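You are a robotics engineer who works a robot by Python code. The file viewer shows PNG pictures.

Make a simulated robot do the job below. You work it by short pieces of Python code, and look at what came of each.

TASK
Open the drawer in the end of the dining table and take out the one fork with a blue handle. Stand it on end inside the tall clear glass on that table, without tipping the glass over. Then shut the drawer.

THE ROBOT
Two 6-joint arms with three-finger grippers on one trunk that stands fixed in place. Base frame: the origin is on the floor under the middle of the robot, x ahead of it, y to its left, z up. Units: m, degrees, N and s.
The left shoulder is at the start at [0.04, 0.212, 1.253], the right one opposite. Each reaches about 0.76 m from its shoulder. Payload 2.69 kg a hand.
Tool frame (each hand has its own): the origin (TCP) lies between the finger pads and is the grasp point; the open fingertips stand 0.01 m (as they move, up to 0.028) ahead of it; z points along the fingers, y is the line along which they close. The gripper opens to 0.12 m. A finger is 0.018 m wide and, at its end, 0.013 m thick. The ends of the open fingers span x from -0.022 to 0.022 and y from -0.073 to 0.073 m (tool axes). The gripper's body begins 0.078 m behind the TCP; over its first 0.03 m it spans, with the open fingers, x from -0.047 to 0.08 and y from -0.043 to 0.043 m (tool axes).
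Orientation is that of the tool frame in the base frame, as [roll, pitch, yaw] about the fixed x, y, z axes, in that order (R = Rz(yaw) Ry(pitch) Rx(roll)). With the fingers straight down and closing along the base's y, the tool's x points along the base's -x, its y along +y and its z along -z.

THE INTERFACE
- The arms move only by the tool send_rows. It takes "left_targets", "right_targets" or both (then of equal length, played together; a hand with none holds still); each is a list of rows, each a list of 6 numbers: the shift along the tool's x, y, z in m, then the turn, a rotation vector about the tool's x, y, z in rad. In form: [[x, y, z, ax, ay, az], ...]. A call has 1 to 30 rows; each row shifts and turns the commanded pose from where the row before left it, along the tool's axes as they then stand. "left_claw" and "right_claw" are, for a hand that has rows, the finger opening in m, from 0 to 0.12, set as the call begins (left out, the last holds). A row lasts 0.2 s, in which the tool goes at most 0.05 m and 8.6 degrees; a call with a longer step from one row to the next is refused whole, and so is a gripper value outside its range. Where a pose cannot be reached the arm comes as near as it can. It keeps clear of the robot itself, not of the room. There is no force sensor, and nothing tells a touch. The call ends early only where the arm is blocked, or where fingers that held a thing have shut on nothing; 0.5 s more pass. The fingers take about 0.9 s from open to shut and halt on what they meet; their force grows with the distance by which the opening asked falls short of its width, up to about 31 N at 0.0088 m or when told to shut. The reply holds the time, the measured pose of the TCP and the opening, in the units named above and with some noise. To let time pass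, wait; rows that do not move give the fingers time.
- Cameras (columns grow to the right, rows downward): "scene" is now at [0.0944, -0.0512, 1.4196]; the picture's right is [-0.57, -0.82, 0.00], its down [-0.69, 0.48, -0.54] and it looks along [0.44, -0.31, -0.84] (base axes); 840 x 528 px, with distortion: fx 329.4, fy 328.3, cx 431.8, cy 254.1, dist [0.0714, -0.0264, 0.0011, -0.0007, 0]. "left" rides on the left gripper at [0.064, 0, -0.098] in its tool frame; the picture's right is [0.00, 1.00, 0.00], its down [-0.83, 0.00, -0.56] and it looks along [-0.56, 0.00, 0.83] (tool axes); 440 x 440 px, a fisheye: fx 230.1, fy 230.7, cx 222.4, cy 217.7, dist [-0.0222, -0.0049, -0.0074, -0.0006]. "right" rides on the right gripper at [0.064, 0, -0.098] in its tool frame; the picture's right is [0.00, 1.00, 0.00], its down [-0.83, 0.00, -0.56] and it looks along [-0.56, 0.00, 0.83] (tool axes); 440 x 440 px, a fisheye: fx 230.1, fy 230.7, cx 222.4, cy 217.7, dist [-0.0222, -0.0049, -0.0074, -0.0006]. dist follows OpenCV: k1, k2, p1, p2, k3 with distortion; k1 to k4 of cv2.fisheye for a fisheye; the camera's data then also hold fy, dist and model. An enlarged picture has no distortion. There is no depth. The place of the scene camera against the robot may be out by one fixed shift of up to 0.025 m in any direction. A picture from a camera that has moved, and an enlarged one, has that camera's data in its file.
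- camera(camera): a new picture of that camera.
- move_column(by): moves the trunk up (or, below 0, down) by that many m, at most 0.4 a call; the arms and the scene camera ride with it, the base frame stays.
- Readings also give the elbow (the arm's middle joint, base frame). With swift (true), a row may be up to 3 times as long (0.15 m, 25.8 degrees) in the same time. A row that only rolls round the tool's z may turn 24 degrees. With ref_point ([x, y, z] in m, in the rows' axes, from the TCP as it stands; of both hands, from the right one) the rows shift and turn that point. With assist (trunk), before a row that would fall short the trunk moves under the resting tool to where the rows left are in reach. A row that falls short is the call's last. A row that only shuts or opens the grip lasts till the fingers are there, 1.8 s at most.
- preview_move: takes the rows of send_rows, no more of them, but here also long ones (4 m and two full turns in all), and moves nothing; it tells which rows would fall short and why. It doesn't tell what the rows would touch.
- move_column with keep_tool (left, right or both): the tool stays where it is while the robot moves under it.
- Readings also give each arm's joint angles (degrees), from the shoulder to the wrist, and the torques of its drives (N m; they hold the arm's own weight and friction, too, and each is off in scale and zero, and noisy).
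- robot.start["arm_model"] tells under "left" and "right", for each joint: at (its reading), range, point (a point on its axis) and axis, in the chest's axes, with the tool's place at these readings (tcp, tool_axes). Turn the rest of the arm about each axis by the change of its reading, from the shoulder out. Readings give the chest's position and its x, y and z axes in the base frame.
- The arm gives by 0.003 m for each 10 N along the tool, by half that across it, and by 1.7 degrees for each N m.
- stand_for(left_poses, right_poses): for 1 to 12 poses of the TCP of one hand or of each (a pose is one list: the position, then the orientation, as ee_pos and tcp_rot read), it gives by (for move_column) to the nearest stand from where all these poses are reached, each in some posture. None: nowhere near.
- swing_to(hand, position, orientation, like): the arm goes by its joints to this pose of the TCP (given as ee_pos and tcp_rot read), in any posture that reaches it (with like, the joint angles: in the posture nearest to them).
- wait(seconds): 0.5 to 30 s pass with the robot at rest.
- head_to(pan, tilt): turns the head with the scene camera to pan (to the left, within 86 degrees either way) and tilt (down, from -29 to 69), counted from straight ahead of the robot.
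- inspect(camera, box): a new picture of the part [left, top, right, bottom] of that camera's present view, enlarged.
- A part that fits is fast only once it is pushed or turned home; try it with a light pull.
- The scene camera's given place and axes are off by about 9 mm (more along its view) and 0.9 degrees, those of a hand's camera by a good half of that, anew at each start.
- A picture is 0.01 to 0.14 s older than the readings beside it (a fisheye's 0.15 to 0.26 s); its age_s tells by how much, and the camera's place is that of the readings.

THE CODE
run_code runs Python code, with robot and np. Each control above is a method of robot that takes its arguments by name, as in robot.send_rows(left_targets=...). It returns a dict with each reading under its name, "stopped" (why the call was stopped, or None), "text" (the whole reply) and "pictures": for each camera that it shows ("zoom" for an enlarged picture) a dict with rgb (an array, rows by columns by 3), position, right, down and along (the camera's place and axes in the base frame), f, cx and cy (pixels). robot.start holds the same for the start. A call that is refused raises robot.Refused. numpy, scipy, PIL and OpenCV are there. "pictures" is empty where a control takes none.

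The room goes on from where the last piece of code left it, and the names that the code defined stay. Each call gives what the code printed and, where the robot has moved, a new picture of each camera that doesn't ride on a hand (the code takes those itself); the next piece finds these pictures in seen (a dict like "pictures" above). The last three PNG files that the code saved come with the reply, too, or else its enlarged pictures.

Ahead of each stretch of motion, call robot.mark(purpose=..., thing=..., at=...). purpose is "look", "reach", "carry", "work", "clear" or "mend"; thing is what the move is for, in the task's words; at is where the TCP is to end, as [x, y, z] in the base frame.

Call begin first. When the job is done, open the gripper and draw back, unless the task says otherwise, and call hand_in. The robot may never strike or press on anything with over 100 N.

Request:
begin()

```text
The code runs in /workdir/runs/start0.
clock: 0.0
left_ee_pos: [0.5516, 0.212, 1.0269]
left_tcp_rot: [179.9, 0.0, -180.0]
left_grip_width: 0.1201
left_joint angles: [68.7, 0.0, 0.0, 46.1, 0.0, -114.8, 0.0]
left_joint torques: [17.32, 0.69, -0.59, 3.43, -0.28, 0.18, -0.07]
left_elbow: [0.323, 0.2141, 1.1692]
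right_ee_pos: [0.3594, -0.398, 1.1477]
right_tcp_rot: [179.9, 0.0, 179.9]
right_grip_width: 0.1199
right_joint angles: [-17.9, 138.3, 0.0, 100.0, 135.6, -64.7, 7.3]
right_joint torques: [9.08, 7.33, -0.08, -3.15, 0.14, -0.11, -0.08]
right_elbow: [0.1334, -0.4072, 1.4536]
trunk travel left (down, up): [-0.38, 0.117]
chest position: [0.0002, 0.0003, 1.2524]
chest axes: [[1.0, 0.0, -0.0002], [0.0, 1.0, 0.0001], [0.0002, -0.0001, 1.0]]
head pan, tilt: [-34.6, 57.3]
at 0 s; pictures: scene
```

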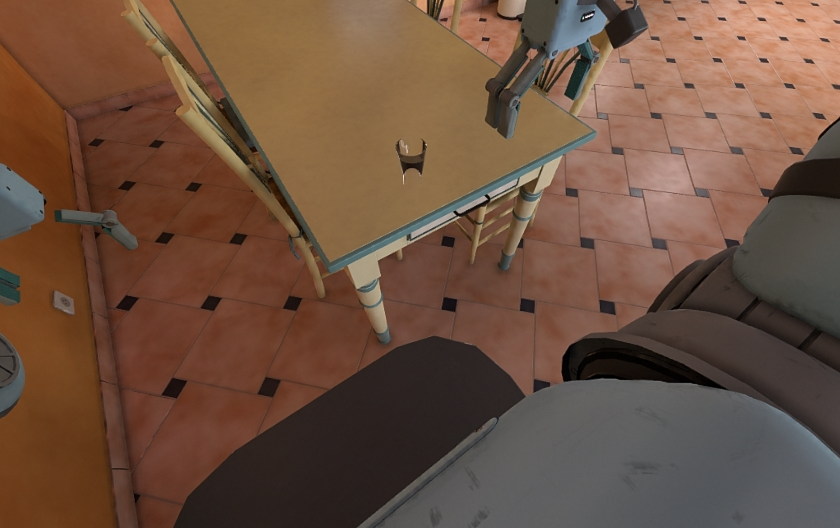

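```python
import cv2
from PIL import Image
from scipy.spatial.transform import Rotation as Rot
s=robot.start
print(s.keys())
print(s['text'])
print({k:v for k,v in s['pictures']['scene'].items() if k!='rgb'})
print(s['arm_model'])
def save(p,name): Image.fromarray(p['rgb']).save(name)
z=robot.inspect(camera='scene',box=[380,120,560,260]); zz=z['pictures']['zoom']; print({k:v for k,v in zz.items() if k!='rgb'}, zz['rgb'].shape)
save(zz,'z0.png'); Z0=zz
r=robot.camera(camera='right'); R0=r['pictures']['right']; save(R0,'r0.png'); print({k:v for k,v in R0.items() if k!='rgb'})
l=robot.camera(camera='left'); L0=l['pictures']['left']; save(L0,'l0.png')
```

```text
dict_keys(['stopped', 'text', 'clock', 'left_ee_pos', 'left_tcp_rot', 'left_grip_width', 'left_joint angles', 'left_joint torques', 'left_elbow', 'right_ee_pos', 'right_tcp_rot', 'right_grip_width', 'right_joint angles', 'right_joint torques', 'right_elbow', 'trunk travel left (down, up)', 'chest position', 'chest axes', 'head pan, tilt', 'pictures', 'arm_model'])
clock: 0.0
left_ee_pos: [0.5516, 0.212, 1.0269]
left_tcp_rot: [179.9, 0.0, -180.0]
left_grip_width: 0.1201
left_joint angles: [68.7, 0.0, 0.0, 46.1, 0.0, -114.8, 0.0]
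left_joint torques: [17.32, 0.69, -0.59, 3.43, -0.28, 0.18, -0.07]
left_elbow: [0.323, 0.2141, 1.1692]
right_ee_pos: [0.3594, -0.398, 1.1477]
right_tcp_rot: [179.9, 0.0, 179.9]
right_grip_width: 0.1199
right_joint angles: [-17.9, 138.3, 0.0, 100.0, 135.6, -64.7, 7.3]
right_joint torques: [9.08, 7.33, -0.08, -3.15, 0.14, -0.11, -0.08]
right_elbow: [0.1334, -0.4072, 1.4536]
trunk travel left (down, up): [-0.38, 0.117]
chest position: [0.0002, 0.0003, 1.2524]
chest axes: [[1.0, 0.0, -0.0002], [0.0, 1.0, 0.0001], [0.0002, -0.0001, 1.0]]
head pan, tilt: [-34.6, 57.3]
{'position': array([ 0.0944, -0.0512,  1.4196]), 'right': array([-0.5676, -0.8233,  0.    ]), 'down': array([-0.6933,  0.4779, -0.5393]), 'along': array([ 0.444 , -0.3061, -0.8421]), 'f': 329.4, 'cx': 431.8, 'cy': 254.1, 'fy': 328.3, 'dist': array([ 0.0714, -0.0264,  0.0011, -0.0007,  0.    ]), 'model': 'radial', 'age_s': 0.123}
{'left': {'at': [68.71, 0.0, 0.0, 46.09, 0.0, -114.81, 0.03], 'range': [[-66.0, 170.0], [-23.0, 147.0], [0.0, 0.0], [2.0, 144.0], [-164.0, 164.0], [-115.0, 115.0], [-172.0, 172.0]], 'point': [[0.0397, 0.1475, 0.0001], [0.0397, 0.2122, 0.0001], [0.1217, 0.2122, -0.0318], [0.323, 0.2122, -0.0804], [0.404, 0.2122, -0.0735], [0.5514, 0.2122, -0.0053], [0.5514, 0.2122, -0.0603]], 'axis': [[0.0, -1.0, 0.0001], [0.3628, 0.0001, 0.9318], [0.0, 0.0, 0.0], [0.0, -1.0, 0.0001], [-0.9076, 0.0, -0.4198], [0.0, -1.0, 0.0002], [-0.0002, 0.0002, 1.0]], 'slides': [False, False, False, False, False, False, False], 'tcp': [0.5514, 0.2122, -0.2257], 'tool_axes': [[-1.0, -0.0004, -0.0002], [-0.0004, 1.0, -0.0002], [0.0002, -0.0002, -1.0]]}, 'right': {'at': [-17.93, 138.29, 0.0, 100.0, 135.62, -64.74, 7.31], 'range': [[-66.0, 170.0], [-23.0, 147.0], [0.0, 0.0], [2.0, 144.0], [-164.0, 164.0], [-115.0, 115.0], [-172.0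, 172.0]], 'point': [[0.0397, -0.1472, 0.0001], [0.0397, -0.2119, 0.0001], [0.0599, -0.2704, 0.0626], [0.1334, -0.407, 0.1998], [0.2129, -0.4163, 0.1851], [0.3586, -0.3975, 0.1159], [0.3586, -0.3975, 0.0609]], 'axis': [[0.0, -1.0, 0.0001], [-0.9515, 0.0, 0.3077], [0.0, 0.0, 0.0], [0.2047, 0.7465, 0.633], [0.8971, 0.1155, -0.4264], [0.1274, -0.9918, -0.0006], [0.0003, 0.0007, -1.0]], 'slides': [False, False, False, False, False, False, False], 'tcp': [0.3586, -0.3974, -0.1045], 'tool_axes': [[-1.0, -0.0002, -0.0003], [-0.0002, 1.0, 0.0007], [0.0003, 0.0007, -1.0]]}}
{'position': array([ 0.0944, -0.0512,  1.4196]), 'right': array([-0.5676, -0.8233,  0.    ]), 'down': array([-0.6933,  0.4779, -0.5393]), 'along': array([ 0.444 , -0.3061, -0.8421]), 'f': 1245.2, 'cx': 277.5, 'cy': 503.4, 'age_s': 0.123} (526, 840, 3)
{'position': array([ 0.2949, -0.3983,  1.2467]), 'right': array([-0.0042,  1.    , -0.0014]), 'down': array([0.8312, 0.0043, 0.556 ]), 'along': array([ 0.556 ,  0.0011, -0.8312]), 'f': 230.1, 'cx': 222.4, 'cy': 217.7, 'fy': 230.7, 'dist': array([-0.0222, -0.0049, -0.0074, -0.0006]), 'model': 'fisheye', 'age_s': 0.216}
at 0 s; pictures: z0.png, r0.png, l0.png
```

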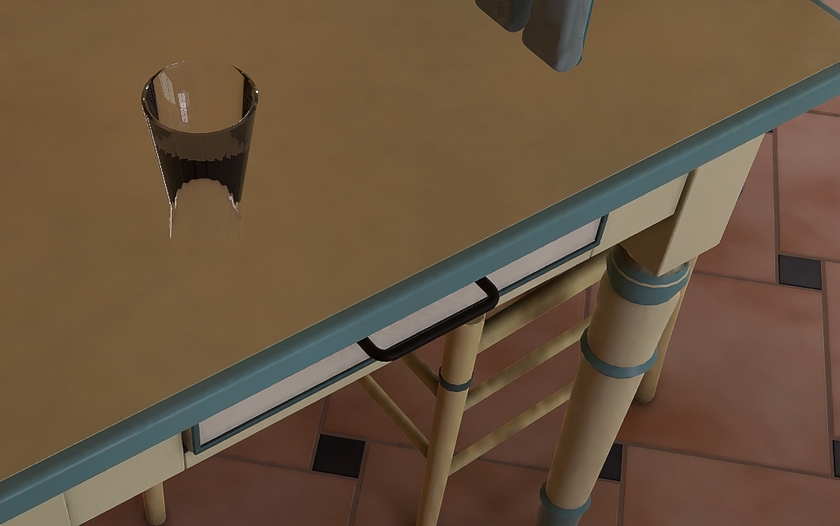

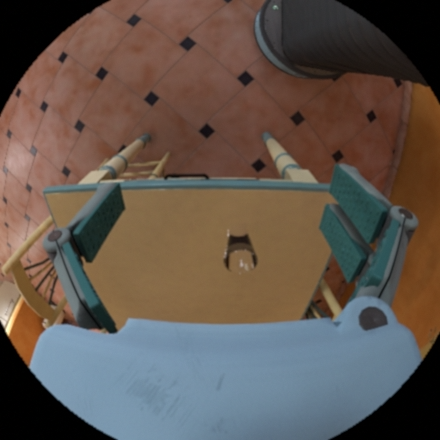

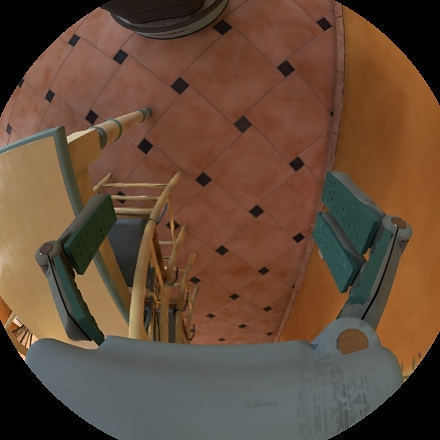

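```python
def ray(p,u,v):
    K=np.array([[p['f'],0,p['cx']],[0,p.get('fy',p['f']),p['cy']],[0,0,1.]])
    pt=np.array([[[u,v]]],float)
    m=p.get('model')
    if m=='fisheye': n=cv2.fisheye.undistortPoints(pt,K,np.array(p['dist'],float))[0,0]
    elif m=='radial': n=cv2.undistortPoints(pt,K,np.array(p['dist'],float))[0,0]
    else: n=np.array([(u-p['cx'])/p['f'],(v-p['cy'])/p.get('fy',p['f'])])
    d=n[0]*np.array(p['right'])+n[1]*np.array(p['down'])+np.array(p['along'])
    return np.array(p['position'],float),d/np.linalg.norm(d)
def proj(p,X):
    X=np.atleast_2d(np.array(X,float))-p['position']
    c=np.stack([X@p['right'],X@p['down'],X@p['along']],1)
    K=np.array([[p['f'],0,p['cx']],[0,p.get('fy',p['f']),p['cy']],[0,0,1.]])
    m=p.get('model')
    if m=='fisheye': return cv2.fisheye.projectPoints(c[None],np.zeros(3),np.zeros(3),K,np.array(p['dist'],float))[0][0]
    d=np.array(p['dist'],float) if m=='radial' else np.zeros(5)
    return cv2.projectPoints(c,np.zeros(3),np.zeros(3),K,d)[0][:,0]
def tri(*obs):
    A=np.zeros((3,3));b=np.zeros(3);rs=[]
    for p,u,v in obs:
        o,d=ray(p,u,v);M=np.eye(3)-np.outer(d,d);A+=M;b+=M@o;rs.append((o,M))
    X=np.linalg.solve(A,b)
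    return X.round(4),[round(float(np.linalg.norm(M@(X-o))),4) for o,M in rs]
def onz(p,u,v,z):
    o,d=ray(p,u,v);return (o+d*(z-o[2])/d[2]).round(4)
def zoom(cam,box,name):
    p=robot.inspect(camera=cam,box=box)['pictures']['zoom'];save(p,name);return p
np.set_printoptions(suppress=True,precision=4)
S0=s['pictures']['scene']
RZ0=zoom('right',[150,160,280,290],'rz0.png')
RZ1=zoom('right',[30,140,160,240],'rz1.png')
LZ0=zoom('left',[20,90,160,200],'lz0.png')
print(tri((S0,597,132),(R0,45,187)))
print(tri((S0,331,265),(L0,60,128)))
```

```text
(array([ 0.4787, -0.8549,  0.8303]), [0.0044, 0.0044])
(array([ 0.527 , -0.0785,  0.7864]), [0.0045, 0.0045])
at 0 s; pictures: rz0.png, rz1.png, lz0.png
```

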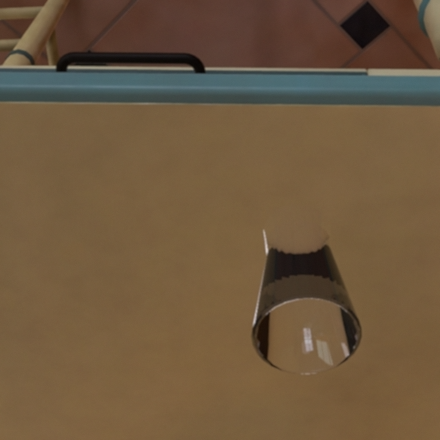

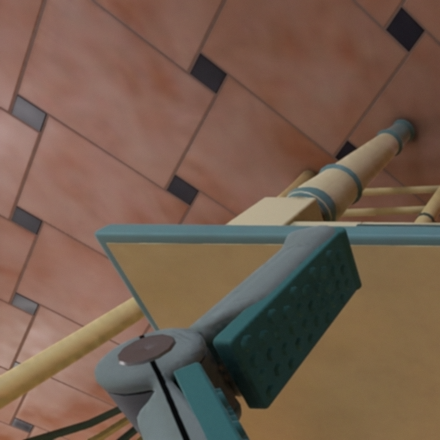

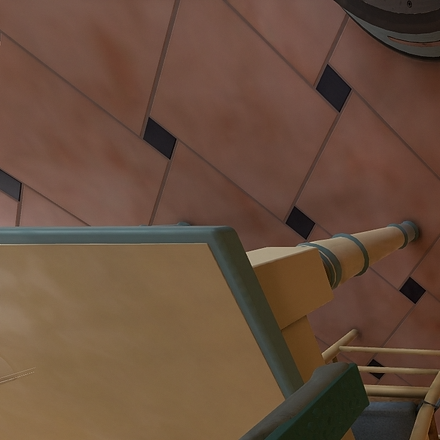

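```python
SZ1=zoom('scene',[300,220,420,300],'sz1.png')
SZ2=zoom('scene',[510,100,630,180],'sz2.png')
def ortho(p,z,x0,x1,y0,y1,res):
    xs=np.arange(x1,x0,-res);ys=np.arange(y1,y0,-res)
    Y,X=np.meshgrid(ys,xs);P=np.stack([X.ravel(),Y.ravel(),np.full(X.size,z)],1)
    uv=proj(p,P).reshape(X.shape+(2,)).astype(np.float32)
    bad=((P-p['position'])@p['along']<=0.01).reshape(X.shape); uv[bad]=-1
    return cv2.remap(p['rgb'],uv[...,0],uv[...,1],cv2.INTER_CUBIC)
ims=[ortho(p,0,-0.4,1.4,-1.4,0.8,0.004) for p in (S0,R0,L0)]
Image.fromarray(np.hstack(ims)).save('o.png')
```

```text
at 0 s; pictures: sz1.png, sz2.png, o.png
```

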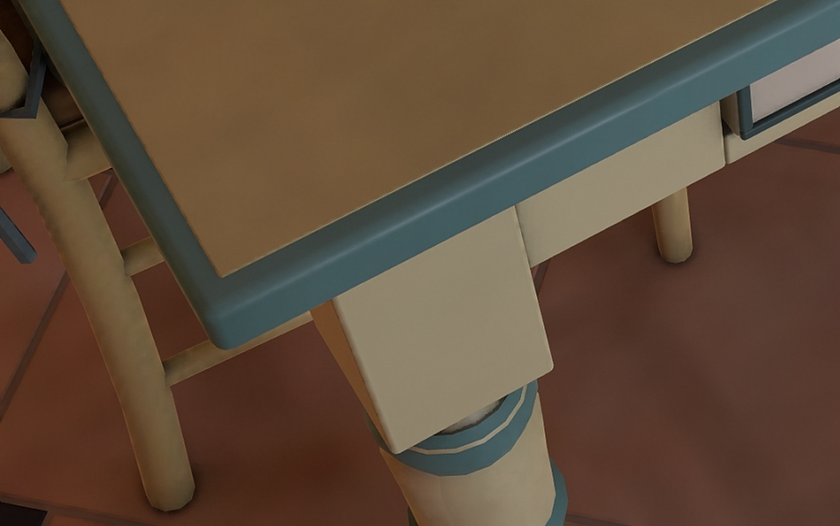

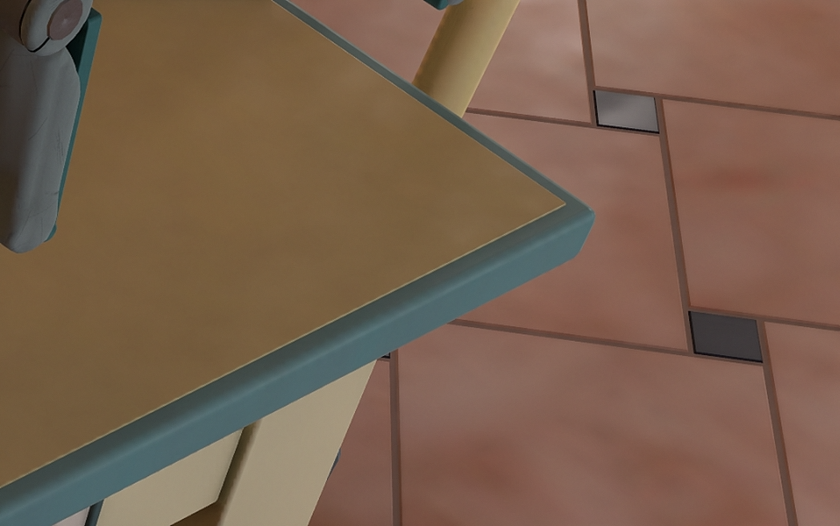

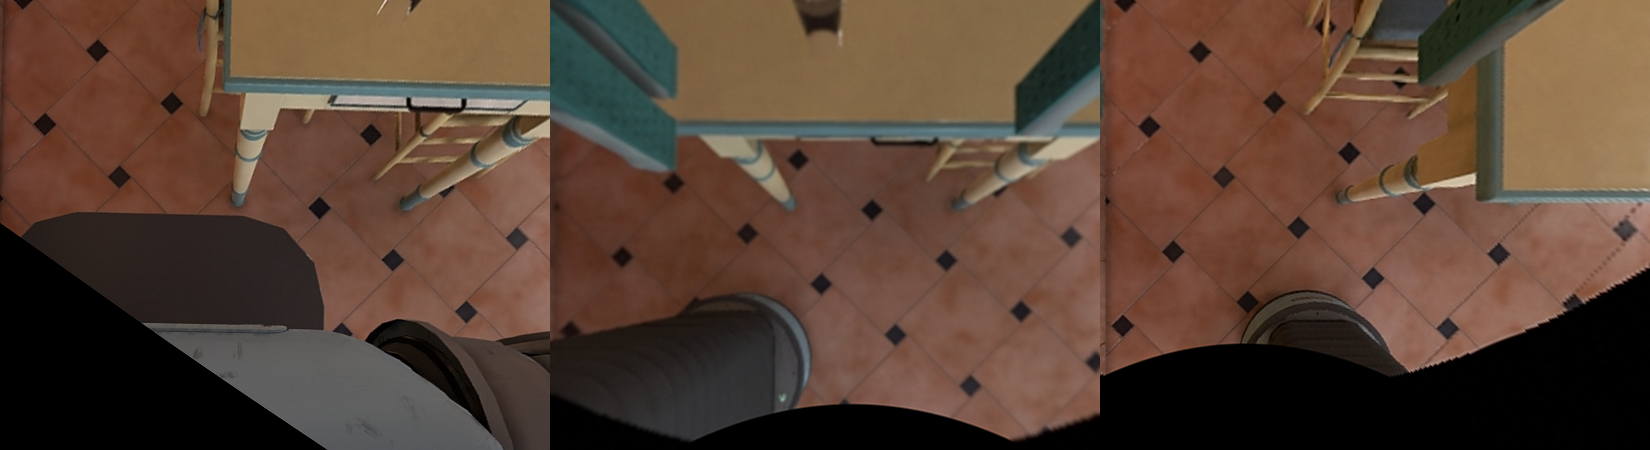

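```python
from scipy.optimize import least_squares
from scipy import ndimage as ndi
def tiles(p,x0=-0.6,x1=2.0,y0=-2.2,y1=0.8,res=0.004):
    o=ortho(p,0,x0,x1,y0,y1,res).astype(float)
    red=o[...,0]-0.5*(o[...,1]+o[...,2])
    bg=ndi.median_filter(red[::3,::3],15); bg=cv2.resize(bg,(o.shape[1],o.shape[0]))
    m=(red<0.5*bg)&(bg>20)
    lab,n=ndi.label(ndi.binary_opening(m,iterations=2));out=[]
    for i,sl in enumerate(ndi.find_objects(lab)):
        mm=lab[sl]==i+1;a=mm.sum()
        if 170<a<380 and 17<=mm.shape[0]<=28 and 17<=mm.shape[1]<=28:
            cy,cx=ndi.center_of_mass(mm);out.append([x1-(sl[0].start+cy)*res,y1-(sl[1].start+cx)*res,a])
    return np.array(out)
T={k:tiles(p) for k,p in dict(S=S0,R=R0,L=L0).items()}
for k in T: print(k,T[k].round(3).tolist())
```

```text
S [[1.702, 0.499, 225.0], [1.491, 0.202, 232.0], [1.409, 0.709, 241.0], [1.331, -1.515, 261.0], [1.199, 0.412, 250.0], [1.11, -2.155, 194.0], [0.988, 0.114, 243.0], [0.904, 0.624, 263.0], [0.863, -0.683, 244.0], [0.822, -1.958, 214.0], [0.752, -1.114, 174.0], [0.74, -1.468, 232.0], [0.693, 0.324, 259.0], [0.608, -0.154, 192.0], [0.597, -0.844, 303.0], [0.569, -0.477, 269.0], [0.533, -1.758, 231.0], [0.447, -1.267, 247.0], [0.361, -0.771, 269.0], [0.326, -2.047, 216.0], [0.24, -1.558, 240.0], [0.153, -1.063, 266.0]]
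R [[0.761, -0.192, 196.0], [0.589, -0.155, 192.0], [0.561, -0.488, 237.0], [0.547, -1.781, 216.0], [0.468, 0.013, 198.0], [0.453, -1.283, 220.0], [0.359, -0.783, 245.0], [0.266, -0.284, 233.0], [0.156, -1.082, 233.0], [0.062, -0.582, 252.0], [-0.047, -1.381, 215.0], [-0.142, -0.88, 236.0]]
L [[1.494, 0.199, 205.0], [1.396, 0.7, 206.0], [1.194, 0.402, 221.0], [0.992, 0.105, 243.0], [0.895, 0.604, 234.0], [0.789, -0.195, 258.0], [0.692, 0.306, 238.0], [0.587, -0.495, 256.0], [0.492, 0.008, 258.0], [0.481, -1.3, 224.0], [0.395, 0.509, 250.0], [0.385, -0.793, 264.0], [0.288, -0.29, 279.0], [0.194, 0.212, 236.0], [0.097, 0.709, 227.0], [0.087, -0.59, 259.0]]
at 0 s; pictures: none, as the robot has not moved
```

```python
o0=np.array([0.57,-0.487]);a0=np.array([0.204,0.298]);b0=np.array([0.298,-0.204])
cams=dict(S=S0,R=R0,L=L0);obs=[]
for k in T:
    for x,y,a in T[k]:
        ij=np.linalg.solve(np.stack([a0,b0],1),np.array([x,y])-o0)
        if np.abs(ij-ij.round()).max()<0.13 and a>200:
            obs.append((k,ij.round(),proj(cams[k],[x,y,0])[0]))
print(len(obs))
def corr(p,e):
    q=dict(p);Rm=Rot.from_rotvec(e[3:]).as_matrix()
    B=np.stack([p['right'],p['down'],p['along']],1)
    q['position']=np.array(p['position'])+B@e[:3]
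    B2=B@Rm;q['right'],q['down'],q['along']=B2.T
    return q
feat={'cL':[('S',SZ1,221,276),('L',LZ0,207,243)],
      'cR':[('S',SZ2,566,204),('R',RZ1,105,243)],
      'rim':[('S',Z0,199.5,96),('R',RZ0,306.5,335.5)]}
names=list(feat)
def unpack(x): return dict(S=x[0:6],R=x[6:12],L=x[12:18]),x[18:20],x[20:22],x[22:].reshape(-1,3)
def res(x):
    E,o,a,P=unpack(x);b=np.array([a[1],-a[0]]);r=[]
    for k,ij,uv in obs:
        r+=list((proj(corr(cams[k],E[k]),[*(o+ij[0]*a+ij[1]*b),0])[0]-uv)/0.4)
    for n,X in zip(names,P):
        for k,p,u,v in feat[n]: r+=list((proj(corr(p,E[k]),X)[0]-[u,v])/1.5)
    r.append((P[0,2]-P[1,2])/0.0005)
    r+=list(E['S'][:3]/0.012)+list(E['S'][3:]/0.012)
    for k in 'RL': r+=list(E[k][:3]/0.003)+list(E[k][3:]/0.007)
    return np.array(r)
x0=np.r_[np.zeros(18),o0,a0,[.52,-.08,.78,.52,-.9,.78,.62,-.35,.92]]
sol=least_squares(res,x0);E,o,a,P=unpack(sol.x)
print(E,o,a,P,np.sqrt(np.mean(sol.fun**2)));print(sol.fun.round(1))
print(np.sqrt(np.diag(np.linalg.inv(sol.jac.T@sol.jac))))
```

```text
42
{'S': array([-0.0005,  0.0043,  0.0094,  0.0106, -0.001 , -0.0156]), 'R': array([-0.0002, -0.0004, -0.0006, -0.0152,  0.0002, -0.0004]), 'L': array([0.0002, 0.0007, 0.    , 0.003 , 0.002 , 0.0053])} [ 0.5817 -0.4868] [0.2031 0.2974] [[ 0.5316 -0.0828  0.7973]
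 [ 0.5262 -0.9037  0.7973]
 [ 0.6331 -0.3591  0.9156]] 0.3873452332075545
[-0.5 -0.2 -0.1 -0.1 -0.8  0.2  0.3  0.2 -0.1  0.   1.  -0.   0.1  0.2
  0.  -0.1  0.8  0.2  0.4 -0.3 -0.2 -0.   0.5  0.1  0.1  0.2 -0.1  0.2
 -0.4  0.  -0.1  0.1 -0.2 -0.   0.6  0.4 -0.   0.   0.1  0.2 -0.1  0.4
  0.2  0.2 -0.1  0.3  0.2 -0.  -0.4 -0.2 -0.2 -0.2  0.4 -0.1  0.2 -0.2
  0.   0.  -0.4  0.1  0.1  0.1  0.1  0.3  0.2  0.3  0.3  0.2  0.1 -0.4
  0.  -0.3 -0.4  0.1 -0.2 -0.3 -0.   0.2 -0.7 -0.4  0.1  0.4  0.1 -0.5
  0.   0.1 -0.1  0.2 -0.3 -0.2 -0.3 -0.6 -0.1 -0.2 -0.  -0.2  0.  -0.
  0.4  0.8  0.9 -0.1 -1.3 -0.1 -0.1 -0.2 -2.2  0.  -0.1  0.1  0.2  0.
  0.4  0.3  0.8]
[0.0032 0.0028 0.003  0.0017 0.0025 0.0034 0.0026 0.0024 0.0025 0.0024
 0.0029 0.0037 0.0026 0.0025 0.0023 0.0021 0.0028 0.0035 0.0036 0.0032
 0.0013 0.001  0.0027 0.0029 0.0027 0.0045 0.0049 0.0028 0.0043 0.0028
 0.0039]
at 0 s; pictures: none, as the robot has not moved
```

```python
SZ3=zoom('scene',[445,188,505,226],'sz3.png')
RZ2=zoom('right',[155,150,220,205],'rz2.png')
SZ4=zoom('scene',[370,130,460,195],'sz4.png')
```

```text
at 0 s; pictures: sz3.png, rz2.png, sz4.png
```

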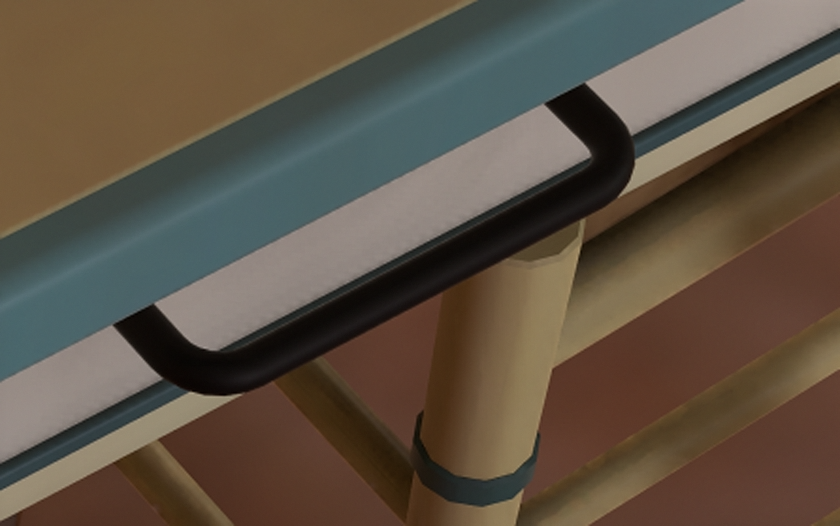

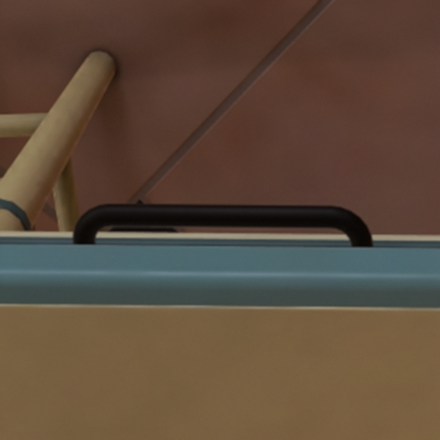

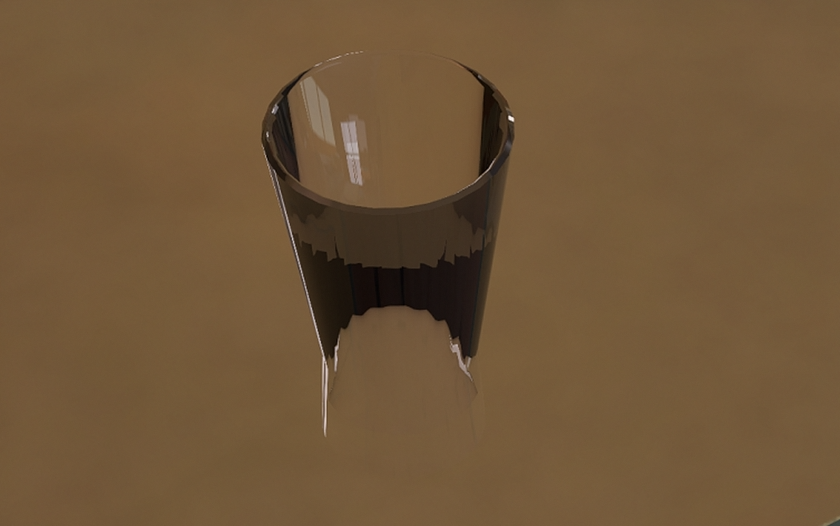

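```python
cS=lambda p:corr(p,E['S']); cR=lambda p:corr(p,E['R']); cL=lambda p:corr(p,E['L'])
def onx(p,u,v,x):
    o,d=ray(p,u,v);return (o+d*(x-o[0])/d[0]).round(4)
# handle corners (intersection of centre lines)
print(tri((cS(SZ3),201,392),(cR(RZ2),359,217)))
print(tri((cS(SZ3),633,164),(cR(RZ2),89,215)))
print('rim',tri((cS(SZ4),388,133),(cR(RZ0),306.5,335.5)))
for u,v in [(262,135),(515,130),(388,50),(385,216)]: print(onz(cS(SZ4),u,v,0.916))
for u,v in [(251,336),(362,336),(306,297),(306,375)]: print(onz(cR(RZ0),u,v,0.916))
print('base',onz(cS(SZ4),324,436,0.797),onz(cS(SZ4),478,436,0.797), onz(cR(RZ0),263,230,0.797))
print('edge',onz(cS(SZ1),205,320,0.795),onz(cL(LZ0),231,227,0.795))
print('edge bottom',onx(cS(SZ1),228,349,0.519))
for x in (0.54,0.55,0.56):
    print(x,onx(cS(Z0),195,453,x),onx(cS(Z0),598,247,x),onx(cS(Z0),186,468,x),onx(cS(SZ1),395,453,x))
print(tri((cS(SZ1),395,453),(cL(LZ0),317,246)))
```

```text
(array([ 0.5288, -0.4357,  0.7217]), [0.0006, 0.0006])
(array([ 0.5241, -0.5384,  0.7302]), [0.0013, 0.0013])
rim (array([ 0.6334, -0.3591,  0.9143]), [0.0008, 0.0008])
[ 0.6489 -0.3279  0.916 ]
[ 0.612 -0.388  0.916]
[ 0.661  -0.3767  0.916 ]
[ 0.6017 -0.3389  0.916 ]
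[ 0.6335 -0.3946  0.916 ]
[ 0.6331 -0.3236  0.916 ]
[ 0.5997 -0.3611  0.916 ]
[ 0.6699 -0.3576  0.916 ]
base [ 0.6467 -0.3378  0.797 ] [ 0.6199 -0.3785  0.797 ] [ 0.6395 -0.3848  0.797 ]
edge [ 0.5204 -0.0715  0.795 ] [ 0.5188 -0.056   0.795 ]
edge bottom [ 0.519  -0.0738  0.7756]
0.54 [ 0.54   -0.2869  0.7095] [ 0.54   -0.6596  0.7009] [ 0.54   -0.2789  0.6977] [ 0.54   -0.1155  0.6206]
0.55 [ 0.55   -0.2922  0.6937] [ 0.55   -0.6733  0.6849] [ 0.55   -0.284   0.6817] [ 0.55   -0.1169  0.6028]
0.56 [ 0.56   -0.2975  0.678 ] [ 0.56  -0.687  0.669] [ 0.56   -0.2891  0.6657] [ 0.56   -0.1183  0.5851]
(array([ 0.5675, -0.1191,  0.5705]), [0.0007, 0.0007])
at 0 s; pictures: none, as the robot has not moved
```

```python
AM=s['arm_model']['right']
JI=[0,1,3,4,5,6]
RNG=np.array(AM['range'])
def fk(q,cz=1.2524,pts=False):
    Rm=np.eye(3);t=np.zeros(3);PP=[]
    for i in range(7):
        p=np.array(AM['point'][i]);PP.append(Rm@p+t+[0,0,cz])
        if i==2: continue
        ax=np.array(AM['axis'][i]);ax=ax/np.linalg.norm(ax)
        Ri=Rot.from_rotvec(ax*np.radians(q[i]-AM['at'][i])).as_matrix()
        t=t+Rm@(p-Ri@p);Rm=Rm@Ri
    X=Rm@np.array(AM['tcp'])+t+[0,0,cz];Rt=Rm@np.array(AM['tool_axes']).T
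    return (X,Rt,np.array(PP)) if pts else (X,Rt)
def ik(X,Rt,cz,q0):
    def f(v):
        q=np.zeros(7);q[JI]=v;x,r=fk(q,cz)
        return np.r_[(x-X)*100,Rot.from_matrix(r@Rt.T).as_rotvec()*20]
    v0=np.clip(np.array(q0,float)[JI],RNG[JI,0]+.01,RNG[JI,1]-.01)
    so=least_squares(f,v0,bounds=(RNG[JI,0],RNG[JI,1]),max_nfev=60)
    q=np.zeros(7);q[JI]=so.x;return q,np.linalg.norm(so.fun)
def allik(X,Rt,cz):
    out=[]
    for a in ([-17,138,0,100],[30,40,0,80],[-50,120,0,50]):
        for w in ([100,-60,0],[-100,-60,0],[100,60,0],[-100,60,0],[0,60,90],[0,-60,-90]):
            q,e=ik(np.array(X),Rt,cz,a+w)
            if e<0.02 and not any(np.abs(q-o).max()<2 for o in out): out.append(q)
    return out
def Rh(p,sgn):
    p=np.radians(p);z=np.array([np.cos(p),0,-np.sin(p)]);y=sgn*np.array([np.sin(p),0,np.cos(p)]);return np.stack([np.cross(y,z),y,z],1)
def eul(Rm): return Rot.from_matrix(Rm).as_euler('xyz',degrees=True)
def mat(e): return Rot.from_euler('xyz',e,degrees=True).as_matrix()
print(fk(s['right_joint angles']))
import time;t0=time.time()
for cz in (1.10,1.0):
  for p in (25,):
    for sg in (1,-1):
      for x in (0.531,0.28):
        print(cz,p,sg,x,[q.round().tolist() for q in allik([x,-0.493,0.718],Rh(p,sg),cz)])
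print(time.time()-t0)
```

```text
(array([ 0.3588, -0.3974,  1.1481]), array([[-1.    , -0.0006,  0.0016],
       [-0.0006,  1.    ,  0.0003],
       [-0.0016,  0.0003, -1.    ]]))
1.1 25 1 0.531 [[15.0, 38.0, 0.0, 55.0, 94.0, -23.0, 27.0], [15.0, 39.0, 0.0, 55.0, -86.0, 23.0, -153.0]]
1.1 25 1 0.28 [[-59.0, 68.0, 0.0, 94.0, 74.0, 32.0, 83.0], [-59.0, 68.0, 0.0, 94.0, -106.0, -32.0, -97.0]]
1.1 25 -1 0.531 [[15.0, 38.0, 0.0, 55.0, 94.0, -23.0, -152.0], [15.0, 38.0, 0.0, 55.0, -86.0, 23.0, 28.0]]
1.1 25 -1 0.28 [[-59.0, 68.0, 0.0, 94.0, -106.0, -32.0, 83.0], [-59.0, 68.0, 0.0, 94.0, 74.0, 32.0, -97.0]]
1.0 25 1 0.531 [[9.0, 50.0, 0.0, 79.0, -115.0, 28.0, -108.0], [9.0, 50.0, 0.0, 79.0, 65.0, -28.0, 72.0]]
1.0 25 1 0.28 []
1.0 25 -1 0.531 [[9.0, 50.0, 0.0, 79.0, 65.0, -28.0, -108.0], [9.0, 50.0, 0.0, 79.0, -115.0, 28.0, 72.0]]
1.0 25 -1 0.28 []
3.838144540786743
at 0 s; pictures: none, as the robot has not moved
```

```python
for cz in (1.14,1.11,1.08,1.05):
  for p in (15,22):
    q=[15,38,0,55,94,-23,27];print(cz,p)
    for x in (0.525,0.45,0.35,0.3,0.26,0.22):
        q,e=ik(np.array([x,-0.493,0.722]),Rh(p,1),cz,q);print('   ',x,q.round(),round(e,2))
```

```text
1.14 15
    0.525 [ 25.  32.   0.  23. 145. -37. -35.] 0.0
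    0.45 [ -2.  38.   0.  55. 161. -26. -35.] 0.0
    0.35 [-16.  46.   0.  58. 164. -35. -31.] 4.18
    0.3 [  6.  39.   0.   2. 164. -83. -48.] 5.04
    0.26 [  1.  41.   0.   2. 164. -87. -47.] 5.49
    0.22 [ -4.  42.   0.   2. 164. -91. -47.] 5.99
1.14 22
    0.525 [ 19.  35.   0.  39. 123. -26.  -9.] 0.0
    0.45 [ -4.  41.   0.  63. 137. -18.  -9.] 0.0
    0.35 [-24.  50.   0.  75. 164. -16. -24.] 2.71
    0.3 [-28.  52.   0.  70. 164. -25. -23.] 5.43
    0.26 [  0.  41.   0.   2. 164. -85. -46.] 6.46
    0.22 [ -5.  42.   0.   2. 164. -89. -46.] 6.59
1.11 15
    0.525 [ 15.  36.   0.  45. 138. -26. -19.] 0.0
    0.45 [ -7.  43.   0.  66. 162. -19. -31.] 0.0
    0.35 [-20.  51.   0.  69. 164. -26. -24.] 5.2
    0.3 [  6.  41.   0.   2. 164. -86. -46.] 6.55
    0.26 [  1.  43.   0.   2. 164. -91. -45.] 6.92
    0.22 [ -4.  44.   0.   2. 164. -95. -45.] 7.33
1.11 22
    0.525 [ 13.  38.   0.  53. 109. -22.  12.] 0.0
    0.45 [ -8.  46.   0.  72. 128. -13.   6.] 0.0
    0.35 [-28.  56.   0.  83. 164.  -9. -18.] 3.68
    0.3 [-32.  58.   0.  79. 164. -17. -17.] 6.75
    0.26 [  0.  43.   0.   2. 164. -89. -44.] 7.96
    0.22 [ -5.  45.   0.   2. 164. -93. -43.] 8.04
1.08 15
    0.525 [ 10.  39.   0.  58. 127. -20.  -3.] 0.0
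    0.45 [-11.  48.   0.  75. 164. -13. -27.] 0.15
    0.35 [-24.  57.   0.  78. 164. -17. -18.] 6.28
    0.3 [  6.  43.   0.   2. 164. -90. -44.] 8.02
    0.26 [  1.  45.   0.   2. 164. -94. -43.] 8.33
    0.22 [ -4.  47.   0.   2. 164. -98. -42.] 8.69
1.08 22
    0.525 [ 10.  41.   0.  63.  95. -21.  32.] 0.0
    0.45 [-12.  51.   0.  80. 114.  -9.  27.] 0.0
    0.35 [-31.  62.   0.  90. 164.  -1. -12.] 4.78
    0.3 [-61.  73.   0.  97.  81.  38.  80.] 0.0
    0.26 [-66.  70.   0.  95.  75.  44.  83.] 0.79
    0.22 [-66.  63.   0.  90.  63.  47.  90.] 1.97
1.05 15
    0.525 [  7.  43.   0.  67. 114. -16.  16.] 0.0
    0.45 [-14.  53.   0.  82. 164.  -7. -21.] 0.54
    0.35 [-28.  63.   0.  91. 164.  -1. -11.] 7.39
    0.3 [-66.  77.   0.  98.  83.  50.  80.] 0.1
    0.26 [-66.  69.   0.  94.  72.  52.  85.] 1.31
    0.22 [-66.  62.   0.  89.  61.  56.  91.] 2.42
1.05 22
    0.525 [  8.  45.   0.  71.  82. -21.  49.] 0.0
    0.45 [-16.  57.   0.  87.  88.  -5.  60.] 0.0
    0.35 [-66.  89.   0.  99.  99.  45.  76.] 0.04
    0.3 [-66.  79.   0.  98.  87.  46.  78.] 1.66
    0.26 [-66.  71.   0.  95.  75.  48.  84.] 2.92
    0.22 [-66.  64.   0.  90.  62.  52.  91.] 4.06
at 0 s; pictures: none, as the robot has not moved
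```

```python
for cz in (1.14,1.12):
  for p in (15,20):
    q=[15,38,0,55,-40,30,-30];print(cz,p)
    for x in (0.525,0.49,0.45,0.4,0.35,0.3,0.26,0.22):
        q,e=ik(np.array([x,-0.493,0.722]),Rh(p,-1),cz,q);print('   ',x,q.round(),round(e,2),fk(q,cz,True)[2][3])
q0=np.array(s['right_joint angles'])
for sg,g in ((-1,-30),(1,150)):
    q1,e=ik(np.array([0.45,-0.493,0.745]),Rh(17,sg),1.13,[0,38,0,55,-20,30,g]);print(sg,q1)
    for t in np.linspace(0,1,9):
        X,Rt=fk(q0+t*(q1-q0),1.13);print(X,Rt[:,2],Rt[:,0])
```

```text
1.14 15
    0.525 [ 25.  32.   0.  23. -35.  37. -35.] 0.0 [ 0.1685 -0.3692  0.927 ]
    0.49 [ 10.  35.   0.  43. -30.  29. -31.] 0.0 [ 0.1085 -0.3813  0.9093]
    0.45 [ -2.  38.   0.  55. -19.  26. -35.] 0.0 [ 0.061  -0.3937  0.9094]
    0.4 [-14.  42.   0.  64.  -1.  25. -47.] 0.0 [ 0.0132 -0.4074  0.9214]
    0.35 [-26.  45.   0.  70.  16.  28. -60.] 0.0 [-0.0251 -0.4181  0.9401]
    0.3 [-36.  47.   0.  74.  27.  34. -69.] 0.0 [-0.0554 -0.425   0.9605]
    0.26 [-43.  47.   0.  75.  33.  40. -72.] 0.0 [-0.0753 -0.4272  0.9753]
    0.22 [-49.  47.   0.  74.  35.  46. -74.] 0.0 [-0.0926 -0.4262  0.9875]
1.14 20
    0.525 [ 20.  34.   0.  36. -49.  28. -17.] 0.0 [ 0.1478 -0.3759  0.9207]
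    0.49 [  8.  37.   0.  50. -45.  23. -13.] 0.0 [ 0.0991 -0.3884  0.912 ]
    0.45 [ -3.  40.   0.  61. -34.  19. -18.] 0.0 [ 0.0543 -0.4019  0.9156]
    0.4 [-16.  44.   0.  70.  -9.  18. -37.] 0.0 [ 0.0081 -0.4172  0.9313]
    0.35 [-28.  48.   0.  76.  17.  21. -59.] 0.0 [-0.0285 -0.4295  0.9538]
    0.3 [-39.  50.   0.  79.  34.  27. -72.] 0.0 [-0.0566 -0.4378  0.9775]
    0.26 [-47.  51.   0.  80.  40.  34. -76.] 0.0 [-0.0749 -0.4407  0.9943]
    0.22 [-53.  51.   0.  80.  42.  40. -78.] 0.0 [-0.0912 -0.4401  1.0077]
1.12 15
    0.525 [ 17.  35.   0.  40. -39.  28. -24.] 0.0 [ 0.1368 -0.3788  0.8978]
    0.49 [  6.  38.   0.  53. -33.  24. -24.] 0.0 [ 0.0908 -0.3912  0.8922]
    0.45 [ -5.  41.   0.  63. -18.  21. -32.] 0.0 [ 0.0474 -0.4047  0.8976]
    0.4 [-18.  45.   0.  71.   6.  21. -50.] 0.0 [ 0.0026 -0.4198  0.9149]
    0.35 [-30.  49.   0.  77.  27.  25. -67.] 0.0 [-0.0326 -0.4319  0.9382]
    0.3 [-41.  51.   0.  80.  38.  33. -76.] 0.0 [-0.0596 -0.4396  0.962 ]
    0.26 [-48.  52.   0.  81.  43.  39. -79.] 0.0 [-0.0773 -0.4421  0.9785]
    0.22 [-55.  51.   0.  81.  44.  46. -80.] 0.0 [-0.0933 -0.4409  0.9913]
1.12 20
    0.525 [ 15.  36.   0.  47. -58.  24.  -4.] 0.0 [ 0.1285 -0.3849  0.899 ]
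    0.49 [  5.  39.   0.  58. -52.  19.  -2.] 0.0 [ 0.0854 -0.3983  0.8968]
    0.45 [ -6.  43.   0.  68. -37.  15. -11.] 0.0 [ 0.0432 -0.4131  0.9051]
    0.4 [-20.  48.   0.  76.  -1.  14. -41.] 0.0 [-0.0001 -0.43    0.9263]
    0.35 [-32.  52.   0.  82.  32.  19. -69.] 0.0 [-0.033  -0.4439  0.9539]
    0.3 [-44.  55.   0.  85.  47.  27. -81.] 0.0 [-0.0567 -0.4531  0.9814]
    0.26 [-53.  57.   0.  86.  52.  35. -84.] 0.0 [-0.0718 -0.4564  0.9997]
    0.22 [-59.  56.   0.  86.  52.  42. -85.] 0.0 [-0.0862 -0.4558  1.0133]
-1 [ -7.7572  44.0227   0.      69.0518 -24.5093  15.6112 -22.6457]
[ 0.3588 -0.3974  1.0257] [ 0.0016  0.0003 -1.    ] [-1.     -0.0006 -0.0016]
[ 0.4077 -0.4727  1.0112] [ 0.2757 -0.1066 -0.9553] [-0.9574 -0.1198 -0.2629]
[ 0.4433 -0.54    1.    ] [ 0.5044 -0.205  -0.8388] [-0.854  -0.2619 -0.4495]
[ 0.4636 -0.5936  0.986 ] [ 0.673  -0.2834 -0.6832] [-0.7271 -0.4231 -0.5406]
[ 0.4709 -0.6276  0.9632] [ 0.7865 -0.3275 -0.5236] [-0.6028 -0.5915 -0.5356]
[ 0.47   -0.6367  0.9275] [ 0.8617 -0.3252 -0.3896] [-0.4861 -0.7494 -0.4495]
[ 0.4656 -0.6179  0.8776] [ 0.9142 -0.2701 -0.3021] [-0.362  -0.8795 -0.3089]
[ 0.4594 -0.5698  0.8152] [ 0.9491 -0.1609 -0.2707] [-0.2059 -0.9674 -0.1472]
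[ 0.45  -0.493  0.745] [ 0.9563  0.     -0.2924] [-0. -1.  0.]
1 [ -7.7488  44.0324   0.      69.0324 -24.5116  15.627  157.3639]
[ 0.3588 -0.3974  1.0257] [ 0.0016  0.0003 -1.    ] [-1.     -0.0006 -0.0016]
[ 0.4077 -0.4727  1.0112] [ 0.2758 -0.1066 -0.9553] [-0.9175  0.267  -0.2947]
[ 0.4433 -0.54    1.0001] [ 0.5045 -0.205  -0.8387] [-0.6939  0.4817 -0.5352]
[ 0.4636 -0.5936  0.9861] [ 0.6731 -0.2835 -0.6831] [-0.4036  0.6332 -0.6605]
[ 0.4709 -0.6276  0.9632] [ 0.7866 -0.3276 -0.5234] [-0.1341  0.7368 -0.6627]
[ 0.4701 -0.6367  0.9275] [ 0.8617 -0.3253 -0.3894] [ 0.0516  0.8196 -0.5706]
[ 0.4656 -0.6179  0.8777] [ 0.9142 -0.2702 -0.3019] [ 0.1272  0.8989 -0.4193]
[ 0.4595 -0.5698  0.8152] [ 0.9492 -0.1609 -0.2706] [ 0.0992  0.9686 -0.2281]
[ 0.45  -0.493  0.745] [ 0.9563 -0.     -0.2924] [-0.  1. -0.]
at 0 s; pictures: none, as the robot has not moved
```

```python
robot.mark(purpose='reach',thing='drawer handle',at=[0.52,-0.493,0.722])
st=robot.move_column(by=-0.125);print(st['text'])
SZ5=zoom('scene',[440,140,530,197],'sz5.png')
RZ3=zoom('right',[130,170,300,340],'rz3.png')
SZ6=zoom('scene',[360,90,460,170],'sz6.png')
S1=robot.camera(camera='scene')['pictures']['scene'];R1=robot.camera(camera='right')['pictures']['right'];L1=robot.camera(camera='left')['pictures']['left']
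```

```text
clock: 2.1
left_ee_pos: [0.5524, 0.2121, 0.9023]
left_tcp_rot: [179.9, 0.0, -180.0]
left_grip_width: 0.1201
left_joint angles: [68.9, 0.0, 0.0, 45.8, 0.0, -114.7, 0.0]
left_joint torques: [16.77, 0.23, -0.61, 3.39, -0.28, 0.26, -0.08]
left_elbow: [0.3232, 0.2121, 1.0501]
right_ee_pos: [0.3596, -0.3973, 1.0248]
right_tcp_rot: [179.9, 0.0, 179.9]
right_grip_width: 0.1199
right_joint angles: [-17.8, 138.4, 0.0, 99.9, 135.8, -64.9, 7.2]
right_joint torques: [8.61, 7.14, -0.05, -3.08, 0.09, -0.04, -0.06]
right_elbow: [0.134, -0.4059, 1.3272]
trunk travel left (down, up): [-0.255, 0.242]
chest position: [-0.0005, -0.0009, 1.1283]
chest axes: [[1.0, 0.0, -0.0001], [0.0, 1.0, 0.0001], [0.0001, -0.0001, 1.0]]
head pan, tilt: [-34.6, 57.3]
at 2 s; pictures: scene, sz5.png, rz3.png, sz6.png
```

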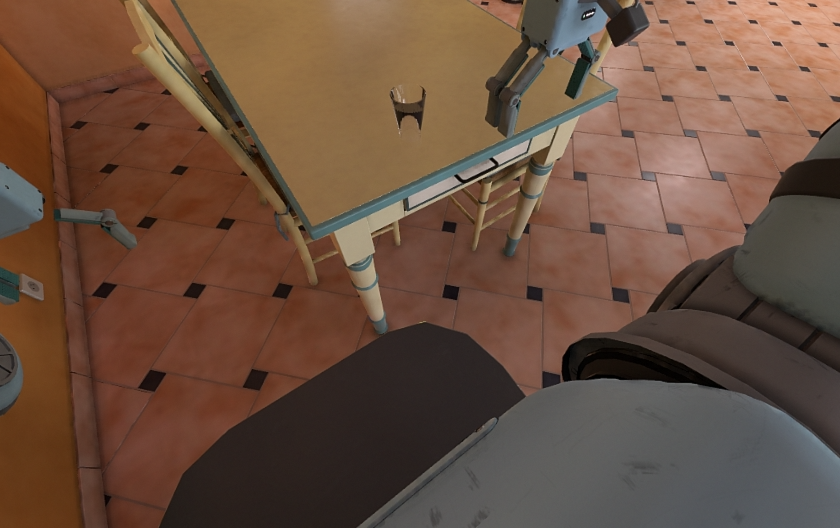

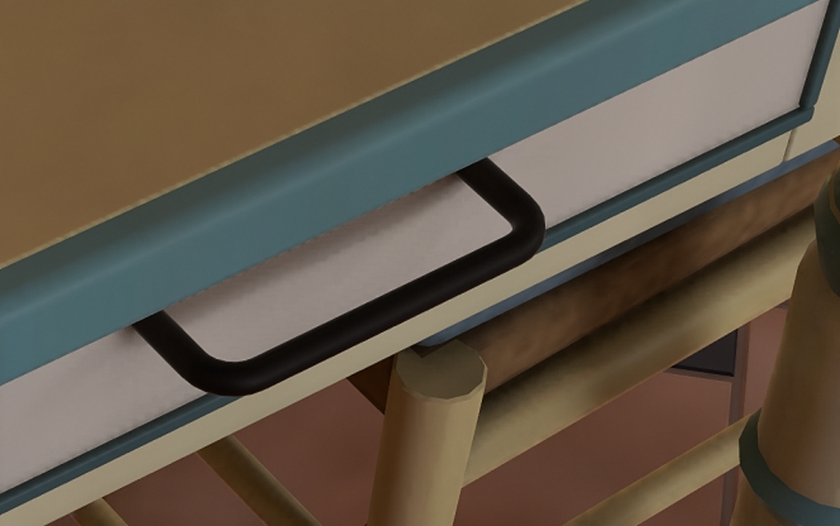

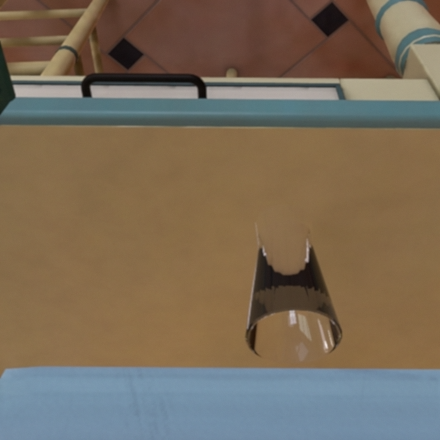

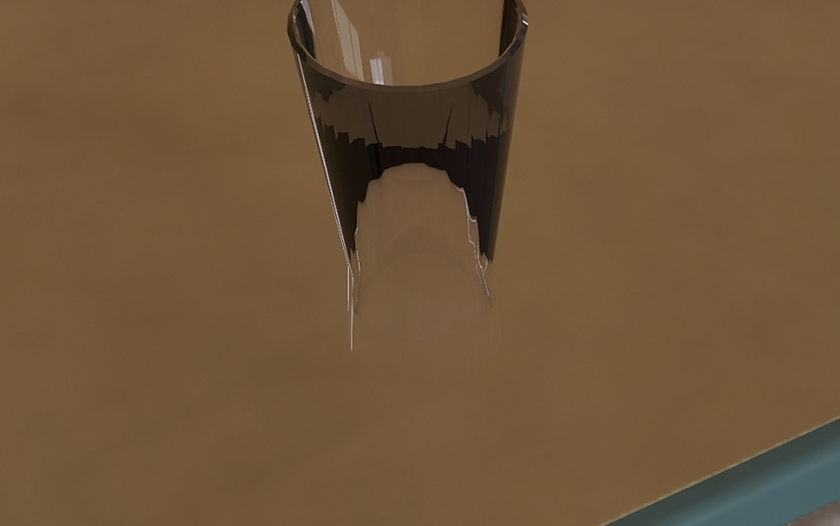

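```python
print(tri((cS(SZ3),201,392),(cR(RZ2),359,217),(cS(SZ5),220,388),(cR(RZ3),201,77.5)))
print(tri((cS(SZ3),633,164),(cR(RZ2),89,215),(cS(SZ5),542,232),(cR(RZ3),85,77)))
print('front corner',tri((cS(Z0),598,247),(cS(SZ5),812,118)), tri((cS(Z0),195,453),(cR(RZ3),341,84)))
SZ7=zoom('scene',[360,70,460,150],'sz7.png')
print('rim',tri((cS(SZ4),388,133),(cR(RZ0),306.5,335.5),(cR(RZ3),294,338)))
print('edge bottom',onx(cR(RZ3),150,99,0.517),onx(cS(SZ5),300,244,0.517),'top',onz(cR(RZ3),150,126,0.797),onz(cS(SZ5),300,129,0.797))
print('leg',onz(cS(SZ5),147,318,0.724))
```

```text
(array([ 0.527 , -0.4345,  0.7243]), [0.0005, 0.0014, 0.0004, 0.0013])
(array([ 0.5244, -0.5388,  0.7282]), [0.0012, 0.0017, 0.0009, 0.0007])
front corner (array([ 0.5467, -0.6692,  0.6899]), [0.0002, 0.0002]) (array([ 0.5556, -0.295 ,  0.6855]), [0.0003, 0.0003])
rim (array([ 0.6322, -0.3584,  0.9155]), [0.0009, 0.0011, 0.0008])
edge bottom [ 0.517  -0.4713  0.7758] [ 0.517  -0.4462  0.7741] top [ 0.529  -0.4694  0.797 ] [ 0.5297 -0.4529  0.797 ]
leg [ 0.5581 -0.4344  0.724 ]
at 2 s; pictures: sz7.png
```

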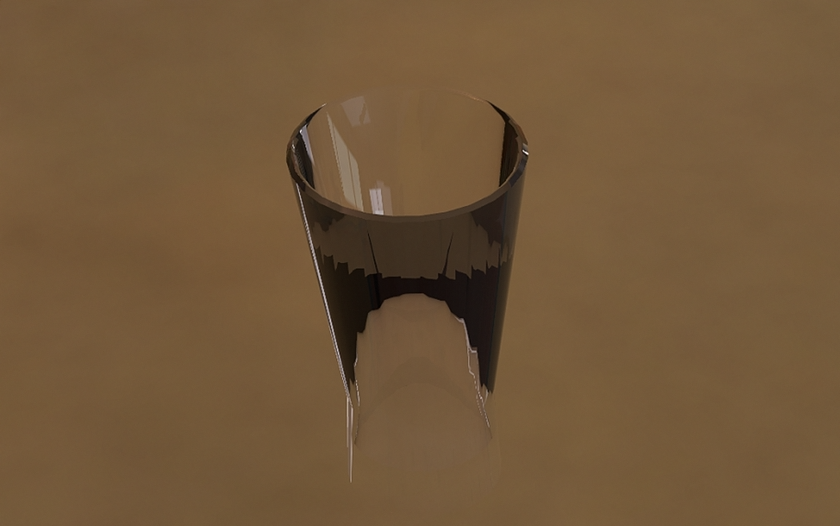

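```python
CZ=1.128
RH=Rh(15,-1);BAR=np.array([0.526,-0.487,0.725])
pre=BAR-0.11*RH[:,2]
q0=np.array(st['right_joint angles'])
q1,e=ik(pre,RH,CZ,[0,38,0,55,-20,30,-30]);print(pre,q1,e)
mx=0
for t in np.linspace(0,1,21):
    X,Rt=fk(q0+t*(q1-q0),CZ)
    mx=max(mx,max((X+Rt@np.array([a,b,0.012]))[0] for a in(-.022,.022) for b in(-.075,.075)))
print('max x',mx)
if mx<0.495:
    st=robot.swing_to(hand='right',position=pre.tolist(),orientation=eul(RH).tolist(),like=q1.tolist());print(st['text'])
    R2=robot.camera(camera='right')['pictures']['right'];Image.fromarray(R2['rgb']).resize((880,880),Image.LANCZOS).save('r2.png')
    SZ8=zoom('scene',[430,130,590,240],'sz8.png')
```

```text
[ 0.4197 -0.487   0.7535] [-17.3601  47.3597   0.      76.9954   6.8485  14.6943 -49.291 ] 4.3228407816167047e-14
max x 0.5071501135159633
at 2 s; pictures: none, as the robot has not moved
```

```python
def dtab(P): return np.hypot(max(0.517-P[0],0),max(P[2]-0.797,0.775-P[2],0))
ds=[]
for t in np.linspace(0,1,21):
    X,Rt=fk(q0+t*(q1-q0),CZ)
    ds.append(min(dtab(X+Rt@np.array([a,b,0.012])) for a in(-.022,.022) for b in(-.075,.075)))
print(np.round(ds,3))
if min(ds)>0.045:
    st=robot.swing_to(hand='right',position=pre.tolist(),orientation=eul(RH).tolist(),like=q1.tolist());print(st['text'])
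    R2=robot.camera(camera='right')['pictures']['right'];Image.fromarray(R2['rgb']).resize((880,880),Image.LANCZOS).save('r2.png')
    SZ8=zoom('scene',[430,130,590,240],'sz8.png')
```

```text
[0.255 0.238 0.223 0.208 0.193 0.178 0.162 0.147 0.132 0.117 0.102 0.088
 0.077 0.069 0.068 0.072 0.079 0.088 0.079 0.072 0.071]
clock: 4.9
left_ee_pos: [0.5521, 0.2123, 0.9019]
left_tcp_rot: [179.9, 0.0, -180.0]
left_grip_width: 0.1201
left_joint angles: [68.8, 0.0, 0.0, 46.0, 0.0, -114.8, 0.0]
left_joint torques: [17.21, 0.27, -0.53, 3.27, -0.29, 0.17, -0.07]
left_elbow: [0.3233, 0.2097, 1.0489]
right_ee_pos: [0.4207, -0.4876, 0.7535]
right_tcp_rot: [-104.9, -0.2, -90.2]
right_grip_width: 0.1199
right_joint angles: [-17.3, 47.1, 0.0, 76.9, 7.6, 14.8, -50.4]
right_joint torques: [4.16, 8.97, -0.09, 3.62, 0.33, 0.94, -0.13]
right_elbow: [0.007, -0.4251, 0.9287]
trunk travel left (down, up): [-0.255, 0.242]
chest position: [-0.0003, -0.001, 1.1283]
chest axes: [[1.0, 0.0, -0.0002], [0.0, 1.0, 0.0002], [0.0002, -0.0002, 1.0]]
head pan, tilt: [-34.6, 57.3]
at 5 s; pictures: scene, r2.png, sz8.png
```

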